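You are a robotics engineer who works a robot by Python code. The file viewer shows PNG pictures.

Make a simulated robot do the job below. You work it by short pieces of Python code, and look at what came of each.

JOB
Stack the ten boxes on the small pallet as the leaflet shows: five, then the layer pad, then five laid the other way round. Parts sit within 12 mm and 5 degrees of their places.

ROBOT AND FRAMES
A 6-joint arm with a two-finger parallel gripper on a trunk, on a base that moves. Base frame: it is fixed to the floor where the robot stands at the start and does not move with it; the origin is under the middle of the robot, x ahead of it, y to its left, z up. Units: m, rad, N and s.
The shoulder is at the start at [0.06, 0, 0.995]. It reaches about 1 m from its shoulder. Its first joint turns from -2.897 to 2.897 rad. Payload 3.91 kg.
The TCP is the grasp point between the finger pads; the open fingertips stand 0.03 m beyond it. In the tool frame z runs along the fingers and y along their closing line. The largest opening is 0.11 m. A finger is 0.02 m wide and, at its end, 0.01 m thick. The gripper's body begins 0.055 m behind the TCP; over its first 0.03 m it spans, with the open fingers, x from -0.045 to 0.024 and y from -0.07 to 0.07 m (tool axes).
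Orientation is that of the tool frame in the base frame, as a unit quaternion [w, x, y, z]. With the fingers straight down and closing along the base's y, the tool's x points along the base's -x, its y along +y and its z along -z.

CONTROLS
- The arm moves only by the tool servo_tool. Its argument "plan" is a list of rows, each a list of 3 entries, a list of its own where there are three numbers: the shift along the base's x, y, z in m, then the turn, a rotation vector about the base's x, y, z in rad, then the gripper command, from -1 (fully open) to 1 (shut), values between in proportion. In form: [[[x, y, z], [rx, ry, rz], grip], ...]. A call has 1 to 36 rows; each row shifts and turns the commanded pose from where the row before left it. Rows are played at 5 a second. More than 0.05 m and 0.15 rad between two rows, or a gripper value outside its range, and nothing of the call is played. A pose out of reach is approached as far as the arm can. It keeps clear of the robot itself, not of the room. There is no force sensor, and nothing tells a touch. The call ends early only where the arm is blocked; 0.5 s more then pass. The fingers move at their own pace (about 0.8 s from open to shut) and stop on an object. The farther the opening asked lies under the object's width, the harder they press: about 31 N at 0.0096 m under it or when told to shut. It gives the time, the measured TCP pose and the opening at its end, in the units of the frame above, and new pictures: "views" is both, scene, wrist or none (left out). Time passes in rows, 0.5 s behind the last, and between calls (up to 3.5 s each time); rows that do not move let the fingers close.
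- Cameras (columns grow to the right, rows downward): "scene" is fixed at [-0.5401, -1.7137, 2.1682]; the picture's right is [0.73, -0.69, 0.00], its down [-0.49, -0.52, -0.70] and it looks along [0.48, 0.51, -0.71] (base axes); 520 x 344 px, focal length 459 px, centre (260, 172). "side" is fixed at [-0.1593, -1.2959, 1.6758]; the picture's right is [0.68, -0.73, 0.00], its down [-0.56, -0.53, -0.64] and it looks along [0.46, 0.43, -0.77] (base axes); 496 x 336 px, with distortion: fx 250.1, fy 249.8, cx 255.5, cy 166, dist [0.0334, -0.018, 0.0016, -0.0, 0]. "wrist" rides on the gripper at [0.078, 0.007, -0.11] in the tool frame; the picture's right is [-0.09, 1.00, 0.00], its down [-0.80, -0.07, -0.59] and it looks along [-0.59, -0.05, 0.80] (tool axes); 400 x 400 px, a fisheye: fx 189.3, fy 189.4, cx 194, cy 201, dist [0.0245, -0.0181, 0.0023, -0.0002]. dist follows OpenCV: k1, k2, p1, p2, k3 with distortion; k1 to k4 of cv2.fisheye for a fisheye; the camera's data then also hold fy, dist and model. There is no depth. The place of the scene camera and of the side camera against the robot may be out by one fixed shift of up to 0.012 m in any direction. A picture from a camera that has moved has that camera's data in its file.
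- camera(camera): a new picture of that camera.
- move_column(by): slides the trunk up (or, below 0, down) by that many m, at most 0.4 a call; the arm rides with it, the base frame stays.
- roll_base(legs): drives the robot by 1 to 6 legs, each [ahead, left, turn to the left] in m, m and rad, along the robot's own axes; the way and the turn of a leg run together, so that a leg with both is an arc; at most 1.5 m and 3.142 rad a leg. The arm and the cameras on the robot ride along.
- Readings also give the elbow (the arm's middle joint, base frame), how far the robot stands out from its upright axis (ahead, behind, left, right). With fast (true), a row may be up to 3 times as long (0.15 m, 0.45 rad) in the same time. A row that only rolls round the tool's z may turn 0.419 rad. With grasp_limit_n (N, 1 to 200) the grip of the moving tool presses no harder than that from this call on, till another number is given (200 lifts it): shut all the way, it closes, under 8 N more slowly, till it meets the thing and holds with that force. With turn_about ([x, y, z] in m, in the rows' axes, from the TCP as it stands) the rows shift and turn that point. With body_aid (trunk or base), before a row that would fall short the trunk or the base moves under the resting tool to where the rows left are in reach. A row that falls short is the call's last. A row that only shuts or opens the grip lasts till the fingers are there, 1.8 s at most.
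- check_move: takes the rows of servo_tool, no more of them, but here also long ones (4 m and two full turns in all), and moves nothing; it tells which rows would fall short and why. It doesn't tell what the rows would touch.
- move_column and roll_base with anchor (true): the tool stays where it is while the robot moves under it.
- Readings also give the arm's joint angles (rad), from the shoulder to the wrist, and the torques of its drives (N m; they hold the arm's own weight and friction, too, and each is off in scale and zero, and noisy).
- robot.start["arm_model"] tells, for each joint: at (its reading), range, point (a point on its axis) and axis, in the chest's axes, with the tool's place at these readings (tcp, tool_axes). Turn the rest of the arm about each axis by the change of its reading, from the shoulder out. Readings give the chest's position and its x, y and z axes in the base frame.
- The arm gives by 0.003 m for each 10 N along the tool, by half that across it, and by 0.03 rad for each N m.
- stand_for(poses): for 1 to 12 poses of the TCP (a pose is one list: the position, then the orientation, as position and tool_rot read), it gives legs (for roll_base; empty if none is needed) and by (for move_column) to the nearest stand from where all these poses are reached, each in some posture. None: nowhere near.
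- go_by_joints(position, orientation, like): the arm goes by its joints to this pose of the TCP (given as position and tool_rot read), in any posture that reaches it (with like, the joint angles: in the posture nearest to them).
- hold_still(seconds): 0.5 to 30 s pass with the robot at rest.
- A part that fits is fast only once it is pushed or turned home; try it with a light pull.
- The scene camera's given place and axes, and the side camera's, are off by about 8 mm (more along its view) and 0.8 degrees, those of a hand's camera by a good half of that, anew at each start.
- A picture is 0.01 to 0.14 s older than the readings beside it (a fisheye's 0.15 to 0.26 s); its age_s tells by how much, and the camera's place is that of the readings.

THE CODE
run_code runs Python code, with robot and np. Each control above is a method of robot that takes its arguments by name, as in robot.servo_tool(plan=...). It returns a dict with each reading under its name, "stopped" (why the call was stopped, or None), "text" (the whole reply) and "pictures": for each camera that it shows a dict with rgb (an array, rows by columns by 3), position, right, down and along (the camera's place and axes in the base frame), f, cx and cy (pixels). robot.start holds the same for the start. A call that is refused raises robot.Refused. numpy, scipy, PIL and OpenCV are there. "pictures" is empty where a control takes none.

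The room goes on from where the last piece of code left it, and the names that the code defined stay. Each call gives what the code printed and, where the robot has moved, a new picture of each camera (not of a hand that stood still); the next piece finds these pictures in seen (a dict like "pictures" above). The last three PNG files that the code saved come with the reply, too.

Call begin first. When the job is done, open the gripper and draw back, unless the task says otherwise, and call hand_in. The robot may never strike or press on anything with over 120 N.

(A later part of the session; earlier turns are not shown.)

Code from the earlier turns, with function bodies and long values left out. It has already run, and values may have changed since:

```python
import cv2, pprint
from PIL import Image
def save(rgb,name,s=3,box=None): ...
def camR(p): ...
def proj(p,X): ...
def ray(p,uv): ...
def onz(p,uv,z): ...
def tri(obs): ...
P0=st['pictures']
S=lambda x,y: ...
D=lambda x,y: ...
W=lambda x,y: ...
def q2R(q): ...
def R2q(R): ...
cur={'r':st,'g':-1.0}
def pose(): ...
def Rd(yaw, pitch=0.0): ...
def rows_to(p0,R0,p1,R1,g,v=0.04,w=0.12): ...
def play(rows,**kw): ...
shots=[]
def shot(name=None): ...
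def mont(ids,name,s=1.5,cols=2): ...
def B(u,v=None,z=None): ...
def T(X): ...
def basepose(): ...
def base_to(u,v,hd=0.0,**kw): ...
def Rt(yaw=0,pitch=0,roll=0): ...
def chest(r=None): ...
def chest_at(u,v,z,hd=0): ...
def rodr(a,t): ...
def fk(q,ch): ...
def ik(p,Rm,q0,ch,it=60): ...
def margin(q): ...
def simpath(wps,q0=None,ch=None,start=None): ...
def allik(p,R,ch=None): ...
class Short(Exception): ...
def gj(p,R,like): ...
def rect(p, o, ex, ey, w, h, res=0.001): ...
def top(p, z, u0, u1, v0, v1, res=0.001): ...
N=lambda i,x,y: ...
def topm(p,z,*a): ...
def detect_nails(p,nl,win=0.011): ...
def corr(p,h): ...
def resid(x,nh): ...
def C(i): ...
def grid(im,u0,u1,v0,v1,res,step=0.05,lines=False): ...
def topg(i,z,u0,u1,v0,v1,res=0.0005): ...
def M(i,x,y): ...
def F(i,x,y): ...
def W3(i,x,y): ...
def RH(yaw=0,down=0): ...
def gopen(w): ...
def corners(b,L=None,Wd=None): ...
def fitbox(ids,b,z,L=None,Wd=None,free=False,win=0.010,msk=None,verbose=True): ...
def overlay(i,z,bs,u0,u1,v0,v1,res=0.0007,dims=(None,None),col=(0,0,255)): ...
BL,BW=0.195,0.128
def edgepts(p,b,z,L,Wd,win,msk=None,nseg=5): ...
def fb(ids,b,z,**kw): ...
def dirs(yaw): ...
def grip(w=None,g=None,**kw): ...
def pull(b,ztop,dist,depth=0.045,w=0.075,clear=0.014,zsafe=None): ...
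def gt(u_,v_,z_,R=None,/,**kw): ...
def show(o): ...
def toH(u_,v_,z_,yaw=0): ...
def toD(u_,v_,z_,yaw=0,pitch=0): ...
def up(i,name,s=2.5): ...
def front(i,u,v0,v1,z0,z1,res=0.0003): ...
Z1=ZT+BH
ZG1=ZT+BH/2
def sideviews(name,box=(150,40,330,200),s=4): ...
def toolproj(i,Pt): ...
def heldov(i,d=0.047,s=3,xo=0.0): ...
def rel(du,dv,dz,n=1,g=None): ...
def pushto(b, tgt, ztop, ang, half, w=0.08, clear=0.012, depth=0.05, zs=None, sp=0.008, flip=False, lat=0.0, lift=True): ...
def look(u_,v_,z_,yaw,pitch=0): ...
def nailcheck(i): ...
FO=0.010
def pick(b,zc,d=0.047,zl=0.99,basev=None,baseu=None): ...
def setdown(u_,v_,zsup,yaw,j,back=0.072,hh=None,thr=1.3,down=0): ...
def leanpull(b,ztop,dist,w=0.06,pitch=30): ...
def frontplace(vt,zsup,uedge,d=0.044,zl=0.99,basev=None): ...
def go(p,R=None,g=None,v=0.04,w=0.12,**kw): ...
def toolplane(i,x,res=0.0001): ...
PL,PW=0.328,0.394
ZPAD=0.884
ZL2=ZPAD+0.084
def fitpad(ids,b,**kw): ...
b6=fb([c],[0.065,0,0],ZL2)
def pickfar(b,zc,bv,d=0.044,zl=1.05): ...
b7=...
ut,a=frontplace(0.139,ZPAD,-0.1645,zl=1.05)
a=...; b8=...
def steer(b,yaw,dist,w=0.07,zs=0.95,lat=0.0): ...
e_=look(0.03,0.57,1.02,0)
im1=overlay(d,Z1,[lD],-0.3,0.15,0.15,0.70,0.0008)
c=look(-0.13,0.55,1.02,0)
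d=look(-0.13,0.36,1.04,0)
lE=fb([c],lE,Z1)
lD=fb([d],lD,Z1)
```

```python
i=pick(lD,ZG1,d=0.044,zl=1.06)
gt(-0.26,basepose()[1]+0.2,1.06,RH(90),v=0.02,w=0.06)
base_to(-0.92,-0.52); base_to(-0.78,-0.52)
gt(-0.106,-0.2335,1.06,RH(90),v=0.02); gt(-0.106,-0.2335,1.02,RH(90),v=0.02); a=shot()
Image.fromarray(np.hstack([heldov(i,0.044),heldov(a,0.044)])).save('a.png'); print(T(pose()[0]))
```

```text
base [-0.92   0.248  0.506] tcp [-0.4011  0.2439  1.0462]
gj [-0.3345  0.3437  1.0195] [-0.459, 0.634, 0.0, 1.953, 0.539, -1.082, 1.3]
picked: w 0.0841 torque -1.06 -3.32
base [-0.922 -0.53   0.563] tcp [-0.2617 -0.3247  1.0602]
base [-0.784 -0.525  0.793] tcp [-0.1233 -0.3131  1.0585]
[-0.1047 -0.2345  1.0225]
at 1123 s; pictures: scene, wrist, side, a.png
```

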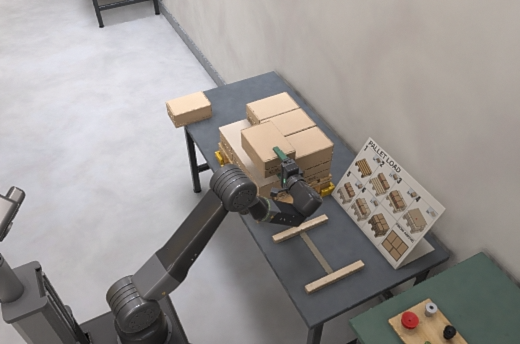

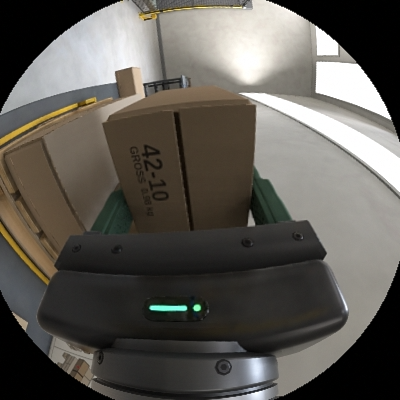

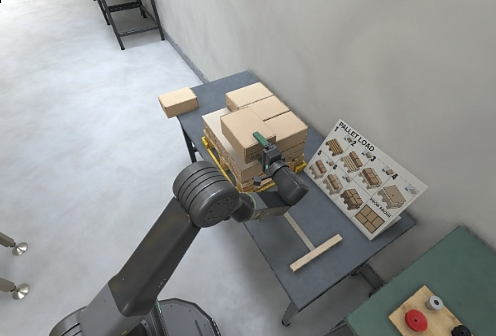

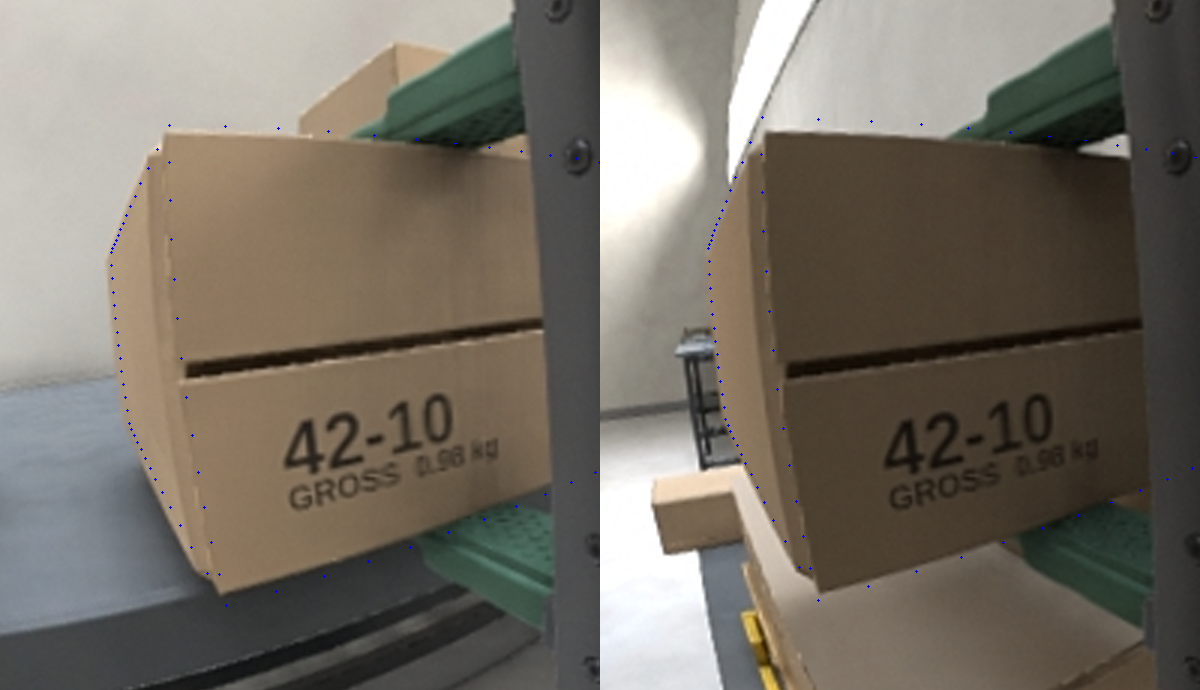

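```python
gt(-0.106,-0.234,1.005,RH(90),v=0.01)
p=setdown(-0.106,-0.234,ZPAD,90,4)
gt(-0.13,-0.33,1.08,RH(90))
toD(-0.18,-0.36,1.12,-90)
base_to(-0.68,-0.12)
a=look(-0.105,-0.17,1.14,-90)
b9=fb([a],[-0.106,-0.150,90],ZL2)
im1=overlay(a,ZL2,[b6,b7,b9],-0.22,0.1,-0.3,0.1,0.0007)
assert abs(b9[0]+0.106)<0.005 and abs(b9[2]-90)<2
print(pushto(b9,[b9[0],-0.099],ZL2,90,BL/2,depth=0.06))
gt(-0.18,-0.15,1.06,Rt(-45,0))
print(pushto([b9[0],-0.099],[-0.0985,-0.099],ZL2,0,BW/2,w=0.10,flip=True,depth=0.06))
a=look(-0.06,-0.10,1.14,0); b9=fb([a],[-0.0985,-0.099,90],ZL2)
Image.fromarray(np.hstack([im1,overlay(a,ZL2,[b6,b7,b9],-0.22,0.1,-0.3,0.1,0.0007)])).save('b.png')
```

```text
set [(np.float64(0.9292), 0.04), (np.float64(0.9272), 0.01), (np.float64(0.9269), -0.32), (np.float64(0.9258), -0.66), (np.float64(0.9253), -1.68)] [-0.1067 -0.2351  0.9253]
off target [ 0.0041 -0.0013 -0.0027] 0.3
gj [-0.1808 -0.3586  1.1199] [-0.394, 0.599, 0.0, 0.977, -0.003, 1.562, 1.976]
base [-0.679 -0.12  -0.525] tcp [-0.0694  0.0284  1.121 ]
fit [-0.1067 -0.1488 90.1389] edges [(5, -2.6), (5, -1.3), (5, -0.6), (5, -1.4)] rms 1.71
[-0.107  -0.2066  0.9366]
[-0.1748 -0.0981  0.9375]
fit [-0.0986 -0.0966 89.4325] edges [(5, -1.6), (5, -1.7), (5, -1.6), (5, -1.5)] rms 1.57
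at 1170 s; pictures: scene, wrist, side, b.png
```

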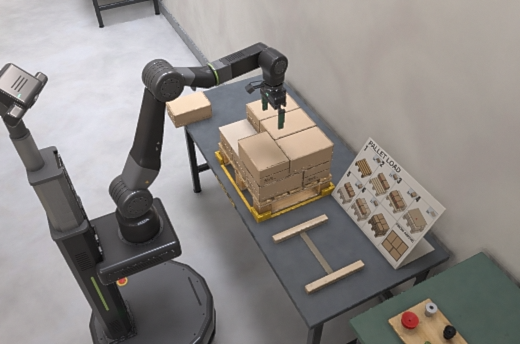

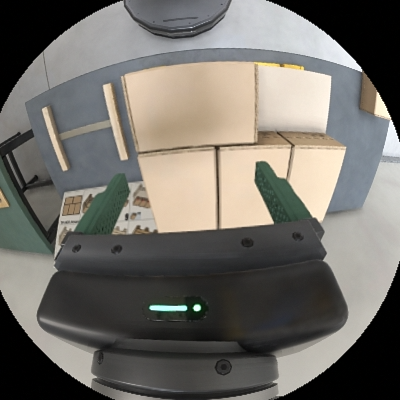

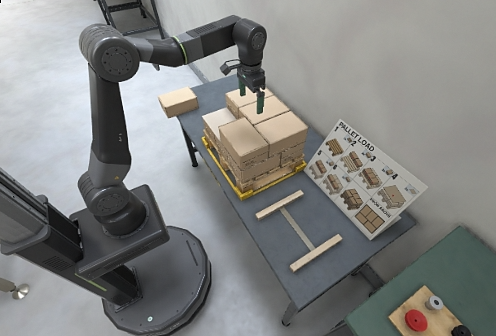

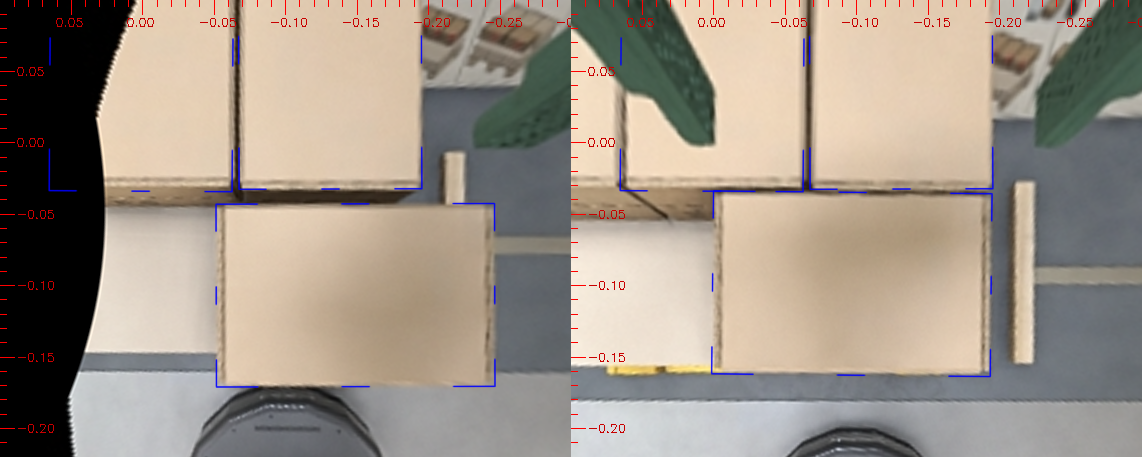

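```python
ch=chest_at(-0.92,0.46,0.995); q=[q for q in allik(B(-0.26,0.558,1.06),RH(0),ch) if q[5]<0][0]
o=simpath([(B(-0.28,0.32,1.06),RH(-90))],q,ch); show(o)
o2=simpath([(B(-0.106,0.235,1.06),RH(-90)),(B(-0.106,0.235,0.925),RH(-90)),(B(-0.106,0.31,0.925),RH(-90)),(B(-0.13,0.33,1.08),RH(-90))],o[-1]['q'],chest_at(-0.78,0.50,0.995)); show(o2)
assert min(s['margin'] for s in o+o2)>0.15 and max(s['err'] for s in o+o2)<1e-3
i=pick(lE,ZG1,d=0.044,zl=1.06)
gt(-0.28,0.32,1.06,RH(-90),v=0.02,w=0.06)
base_to(-0.78,0.50)
gt(-0.106,0.235,1.06,RH(-90),v=0.02); gt(-0.106,0.235,1.02,RH(-90),v=0.02); a=shot()
Image.fromarray(np.hstack([heldov(i,0.044),heldov(a,0.044)])).save('a.png'); print(T(pose()[0]))
```

```text
[-0.11  0.88  1.1   1.61 -1.67  0.41] margin 0.34 err 0.0000 s5 0.87 step 0.08
[ 0.09  0.94  0.98  1.54 -1.48  0.34] margin 0.37 err 0.0000 s5 1.48 step 0.03
[ 0.09  1.16  0.97  1.52 -1.49  0.56] margin 0.51 err 0.0000 s5 1.48 step 0.03
[-0.02  1.15  0.98  1.58 -1.59  0.57] margin 0.42 err 0.0000 s5 1.52 step 0.03
[-0.06  0.86  1.06  1.59 -1.62  0.35] margin 0.38 err 0.0000 s5 1.59 step 0.04
off target [-0.0021  0.0042  0.0012] 0.11
base [-0.914  0.468 -0.64 ] tcp [-0.3994  0.4719  1.1407]
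gj [-0.3326  0.5582  1.0193] [-0.456, 0.628, 0.0, 1.984, 0.496, -1.096, 1.33]
picked: w 0.0839 torque -0.94 -3.3
base [-0.786  0.503 -0.869] tcp [-0.1448  0.3532  1.0599]
[-0.1074  0.2359  1.0227]
at 1205 s; pictures: scene, wrist, side, a.png
```

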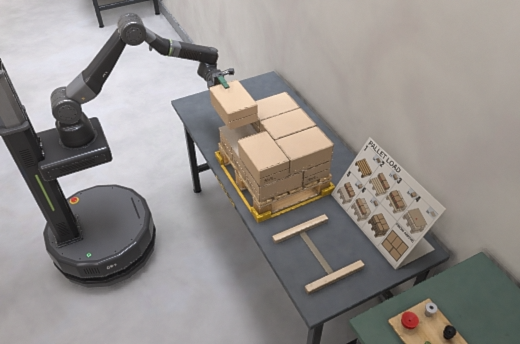

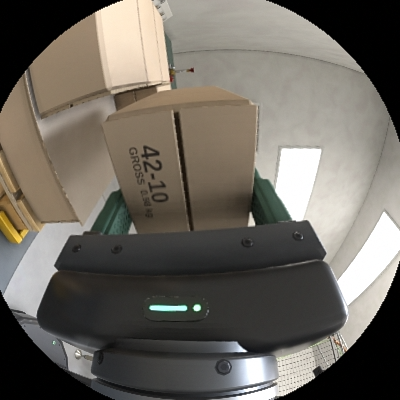

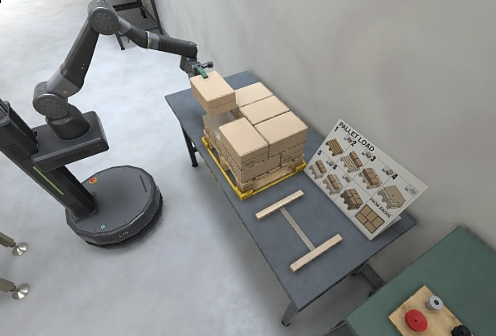

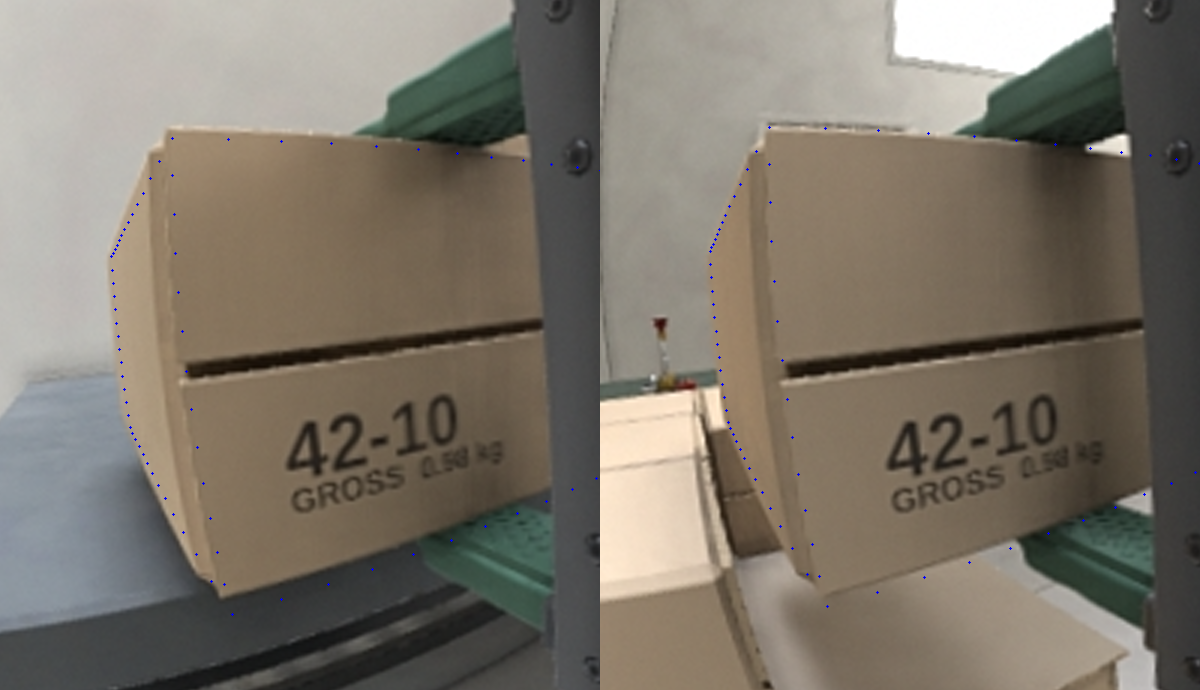

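```python
gt(-0.106,0.235,1.005,RH(-90),v=0.01)
p=setdown(-0.106,0.235,ZPAD,-90,4)
gt(-0.14,0.34,1.09,RH(-90))
toD(-0.18,0.38,1.12,90)
base_to(-0.68,0.12)
a=look(-0.105,0.17,1.14,90)
b10=fb([a],[-0.106,0.151,90],ZL2)
assert abs(b10[0]+0.106)<0.005 and abs(b10[2]-90)<2
print(pushto(b10,[b10[0],0.1005],ZL2,-90,BL/2,depth=0.06))
gt(-0.18,0.15,1.06,Rt(45,0))
print(pushto([b10[0],0.1005],[-0.0985,0.1005],ZL2,0,BW/2,w=0.10,flip=True,depth=0.06))
a=look(-0.06,0.10,1.14,0); b10=fb([a],[-0.0985,0.1,90],ZL2)
gt(-0.06,0.1,1.18,Rt(0,0)); base_to(-0.56,0.0)
c=look(0.03,0.0,1.24,0,-3)
TG2=[[0.0655,0,0],[0.0655,-0.1315,0],[0.0655,0.1315,0],[-0.099,-0.099,90],[-0.099,0.099,90]]
for t in TG2:
    f=fb([c],t,ZL2,verbose=False,win=0.007); print(t,np.round((f[:2]-t[:2])*1000,1),round(f[2]-t[2],1))
Image.fromarray(overlay(c,ZL2,TG2,-0.22,0.22,-0.25,0.25,0.0005)).save('b.png')
```

```text
set [(np.float64(0.9296), 0.0), (np.float64(0.9283), -0.05), (np.float64(0.9262), 0.05), (np.float64(0.9252), 0.62), (np.float64(0.9249), 1.48)] [-0.1061  0.2355  0.9249]
gj [-0.1817  0.3796  1.1216] [0.089, 0.571, 0.0, 1.019, -0.003, 1.55, -1.674]
base [-0.682  0.116 -0.181] tcp [-0.0767 -0.0009  1.1205]
off target [ 0.0048 -0.0036  0.0012] 0.26
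fit [-0.1049  0.15   90.0178] edges [(5, -0.5), (5, -1.5), (5, -0.5), (5, -1.5)] rms 1.1
[-0.1052  0.2081  0.939 ]
[-0.1711  0.1021  0.9368]
fit [-0.0979  0.1001 89.9052] edges [(5, -0.5), (5, -0.8), (5, -1.0), (5, -0.7)] rms 0.79
base [-0.558  0.002 -0.067] tcp [ 0.0605 -0.0144  1.1808]
[0.0655, 0, 0] [1.4 0.4] -0.1
[0.0655, -0.1315, 0] [-0.5  0.1] 0.0
[0.0655, 0.1315, 0] [ 2.4 -0.2] -0.4
[-0.099, -0.099, 90] [-0.2  2.7] -0.7
[-0.099, 0.099, 90] [1.4 2.2] -0.4
at 1254 s; pictures: scene, wrist, side, b.png
```

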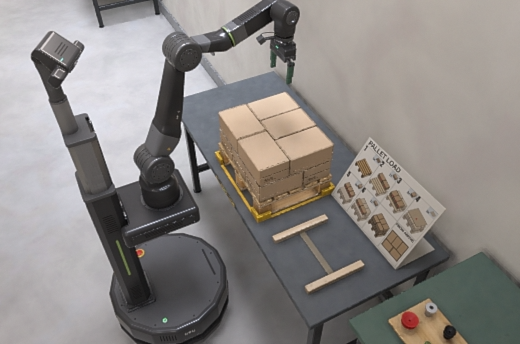

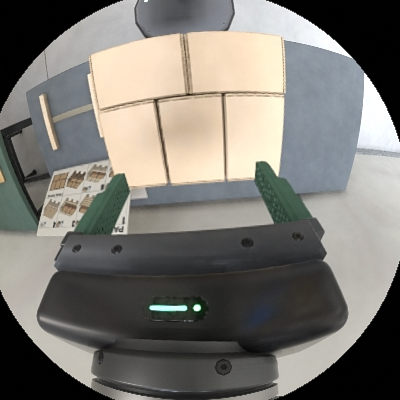

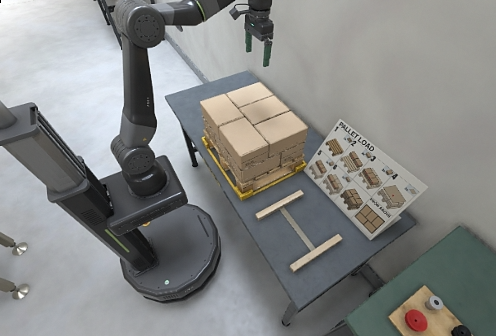

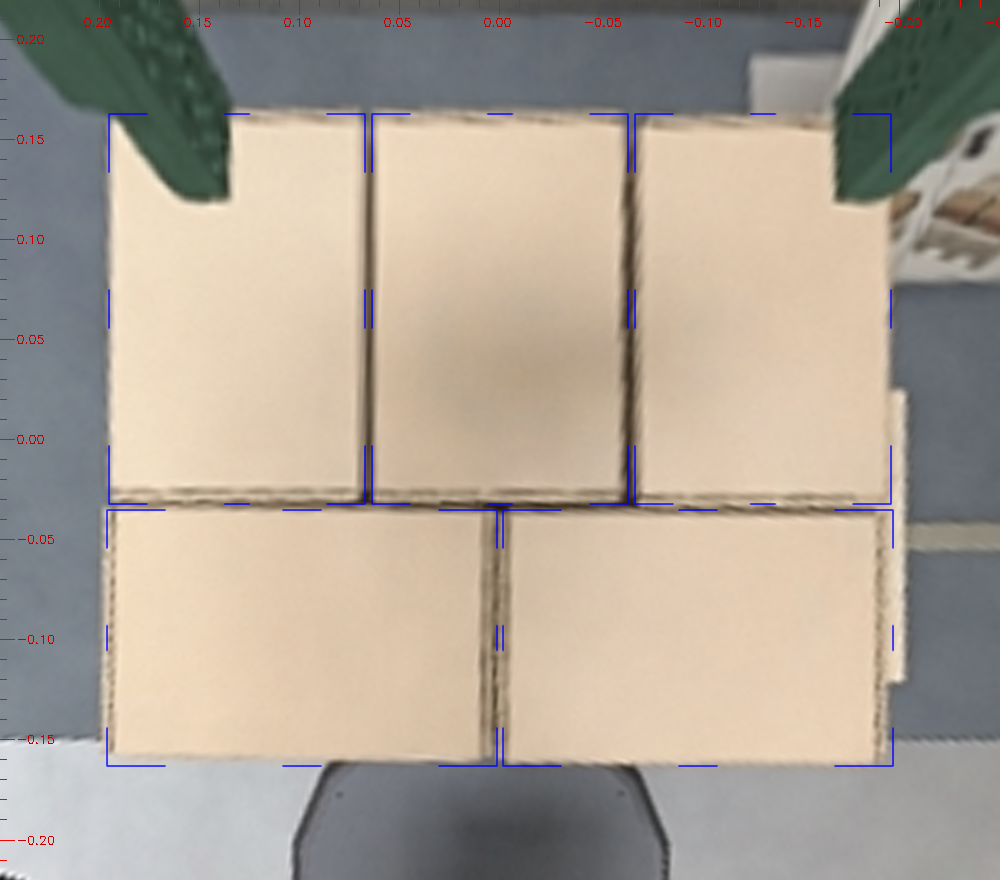

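```python
gt(-0.04,0.0,1.18,Rt(0,0)); base_to(-0.95,-0.20)
toH(-0.40,-0.08,1.06,12)
gt(-0.38,-0.06,0.85,RH(12)); f1=shot()
gt(-0.38,-0.06,1.06,RH(12)); gt(-0.36,-0.02,1.06,RH(90))
base_to(-0.72,-0.66)
gt(0.02,-0.40,1.06,RH(100)); gt(0.02,-0.40,0.87,RH(100)); f2=shot(); gt(0.02,-0.40,1.10,RH(100))
base_to(-0.92,-0.66); gt(-0.28,-0.60,1.10,RH(0)); gt(-0.32,-0.82,1.10,RH(-80))
base_to(-0.92,0.58); base_to(-0.74,0.58)
gt(-0.04,0.40,1.10,RH(-80)); gt(-0.04,0.40,0.87,RH(-80)); f3=shot(); gt(-0.04,0.40,1.10,RH(-80))
def plane(i,kind,c,res=0.0005):
    h=0.24; z0,z1=0.72,0.99
    o,ex={'f':([c,h,z1],[0,-1,0]),'r':([h,c,z1],[-1,0,0]),'l':([h,c,z1],[-1,0,0])}[kind]
    return grid(rect(C(i),o,ex,[0,0,-1],2*h,z1-z0,res),z0,z1,-h,h,res)
Image.fromarray(plane(f1,'f',-0.163)).save('a.png'); Image.fromarray(plane(f2,'r',-0.196)).save('b.png'); Image.fromarray(plane(f3,'l',0.197)).save('c.png')
```

```text
base [-0.951 -0.204 -0.01 ] tcp [-0.4291 -0.2037  1.1807]
gj [-0.3997 -0.0803  1.0603] [-0.483, 0.478, 0.0, 2.079, 0.332, -1.014, 1.389]
base [-0.718 -0.661  0.506] tcp [-0.1298 -0.4754  1.0628]
base [-0.921 -0.661  0.277] tcp [-0.1857 -0.3998  1.0983]
base [-0.938  0.58   1.48 ] tcp [-0.3268  0.4349  1.1   ]
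base [-0.737  0.578  0.391] tcp [-0.1329  0.4214  1.1003]
at 1303 s; pictures: scene, wrist, side, a.png, b.png, c.png
```

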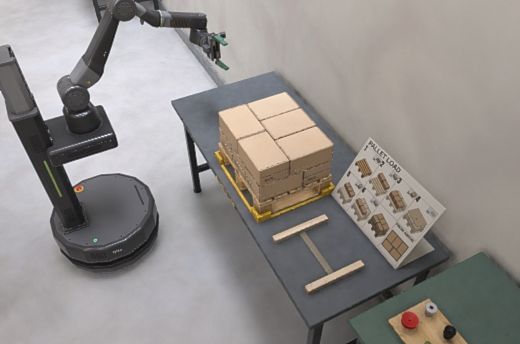

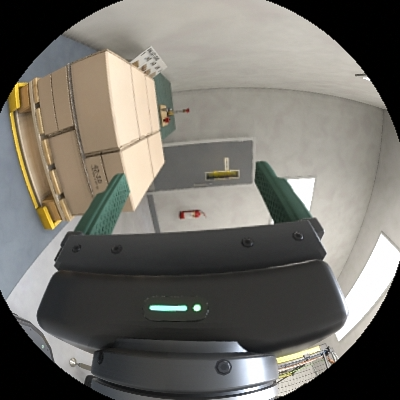

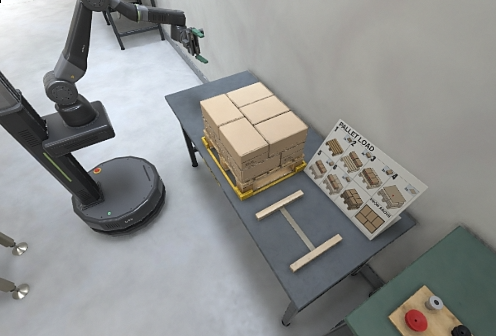

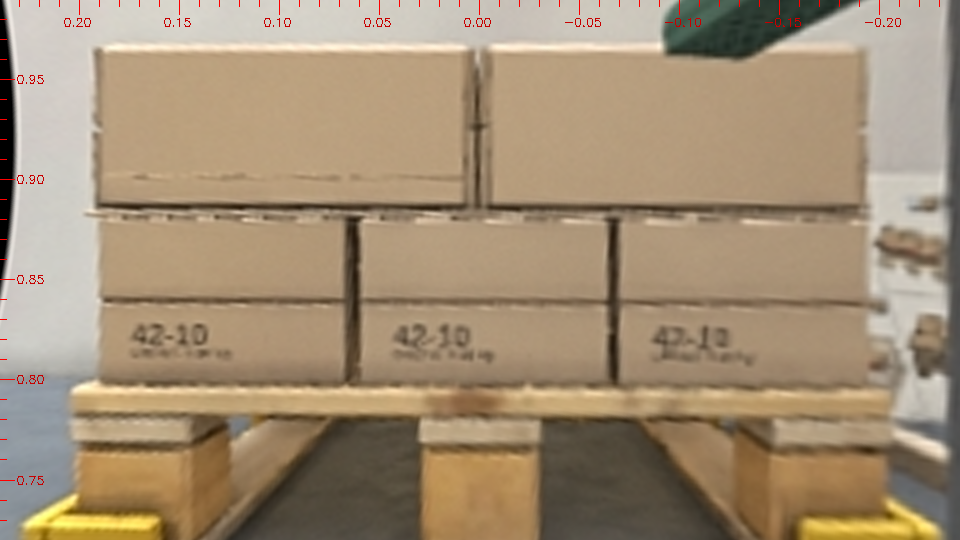

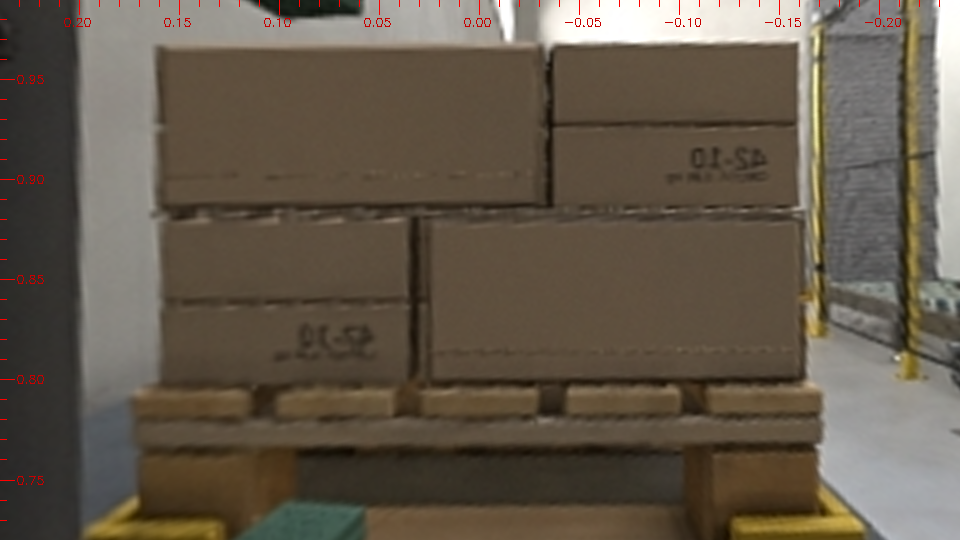

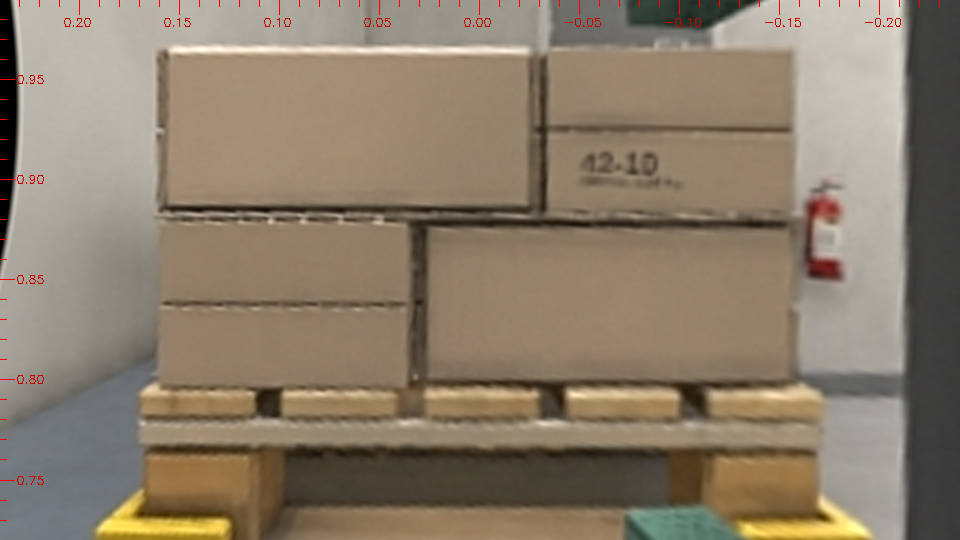

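```python
def crop(i,box,s=10):
    x0,y0,x1,y1=box; return cv2.resize(np.ascontiguousarray(shots[i]['rgb'][::-1,::-1][y0:y1,x0:x1]),None,fx=s,fy=s,interpolation=cv2.INTER_CUBIC)
Image.fromarray(np.vstack([np.hstack([crop(17,(95,218,175,298),7),crop(18,(120,185,200,265),7)]),np.hstack([crop(19,(108,260,188,340),7),crop(19,(180,255,260,335),7)])])).save('a.png')
gt(-0.20,0.45,1.12,RH(-60)); base_to(-0.92,0.58)
cur['r']=robot.hold_still(seconds=3); print(cur['r']['width'],T(pose()[0]))
now=robot.camera(camera='scene')['pictures']['scene']['rgb']
f=lambda im:cv2.resize(np.ascontiguousarray(np.asarray(im)[40:340,160:490]),None,fx=2,fy=2,interpolation=cv2.INTER_CUBIC)
Image.fromarray(np.hstack([f(P0['scene']['rgb']),f(now)])).save('b.png')
```

```text
base [-0.921  0.585  0.334] tcp [-0.3831  0.4537  1.1196]
0.1095 [-0.3844  0.4541  1.1189]
at 1309 s; pictures: scene, wrist, side, a.png, b.png
```

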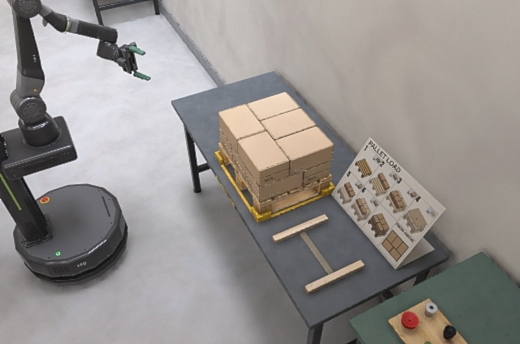

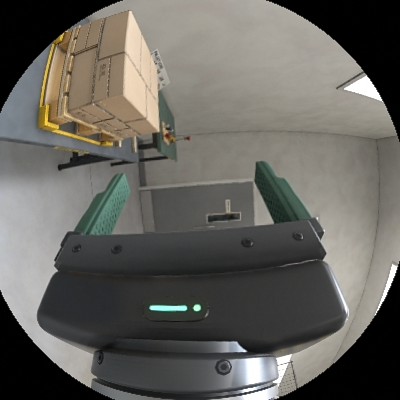

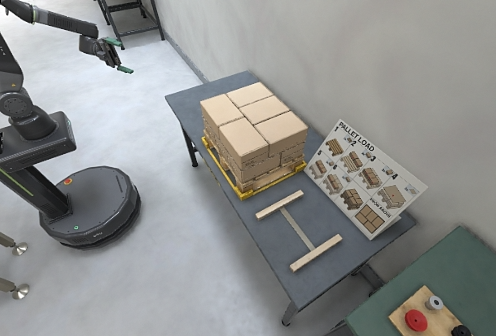

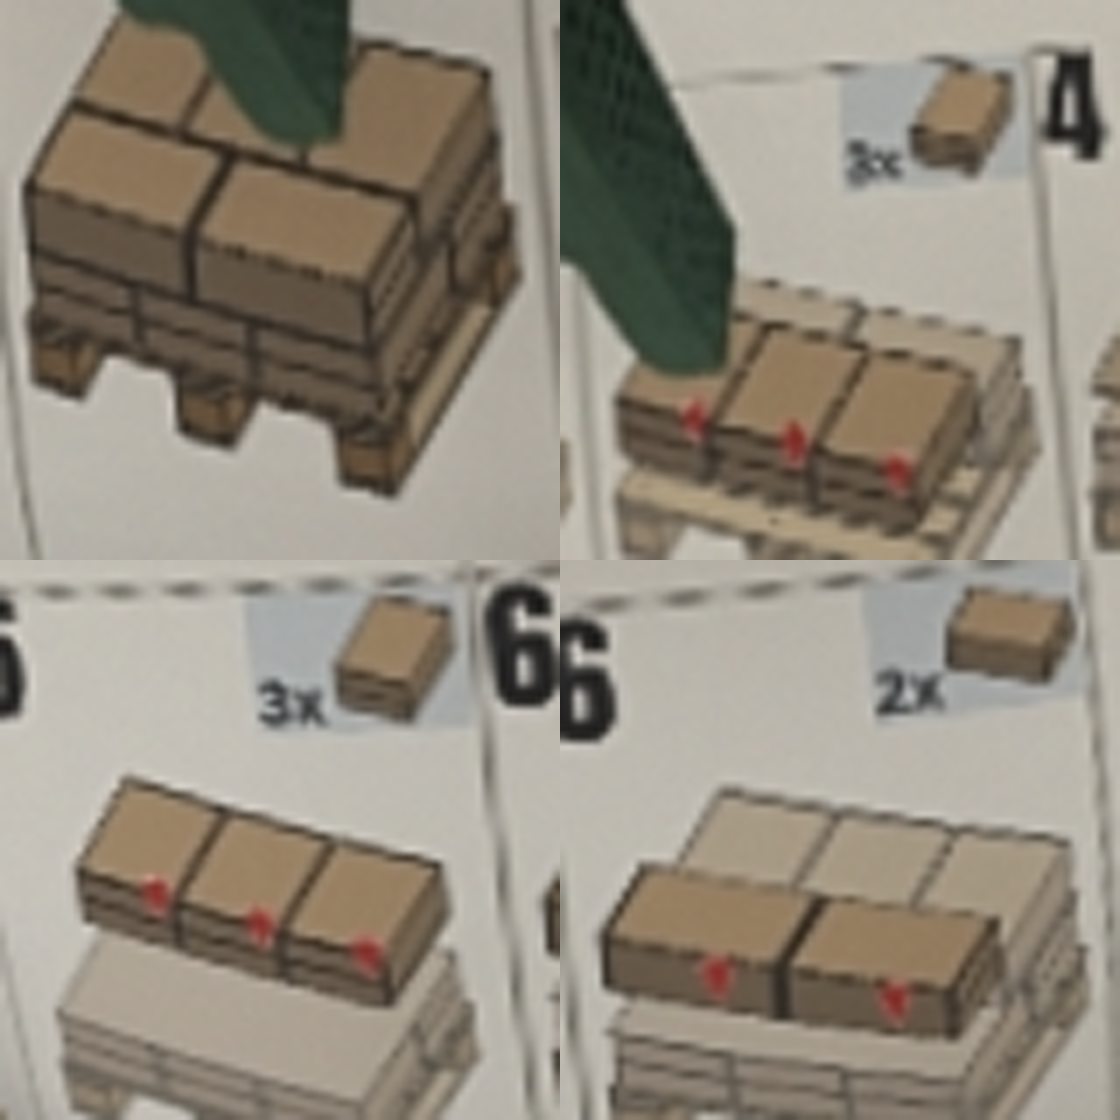

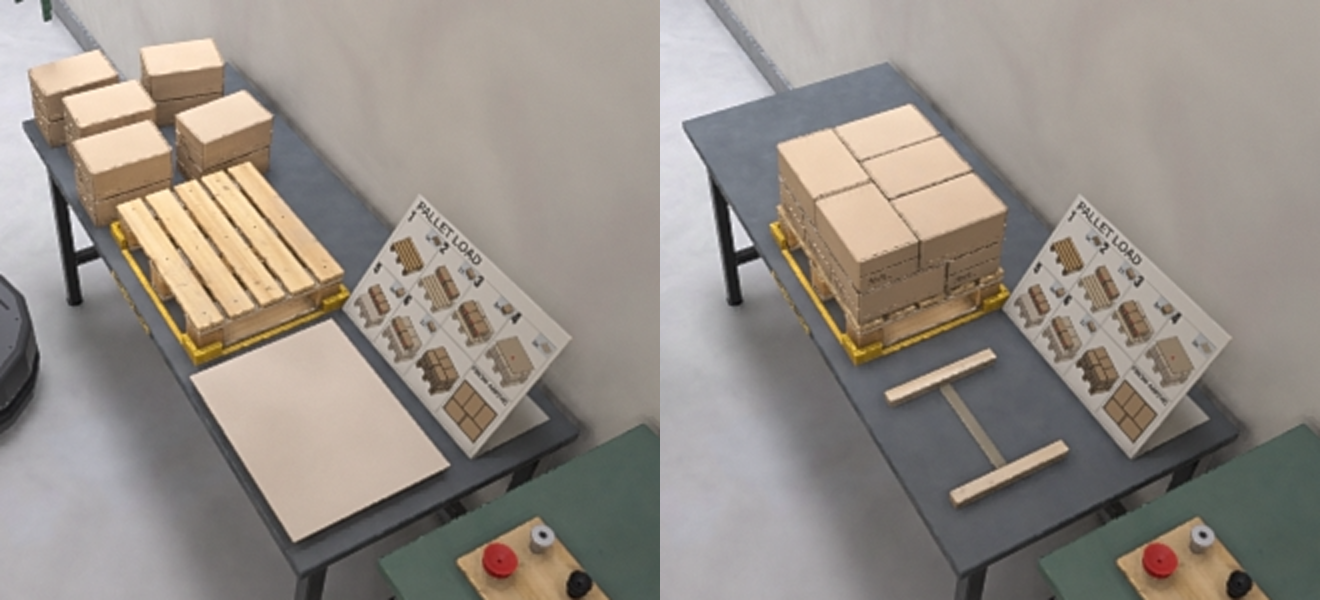

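Request:
hand_in()

```text
Handed in.
```

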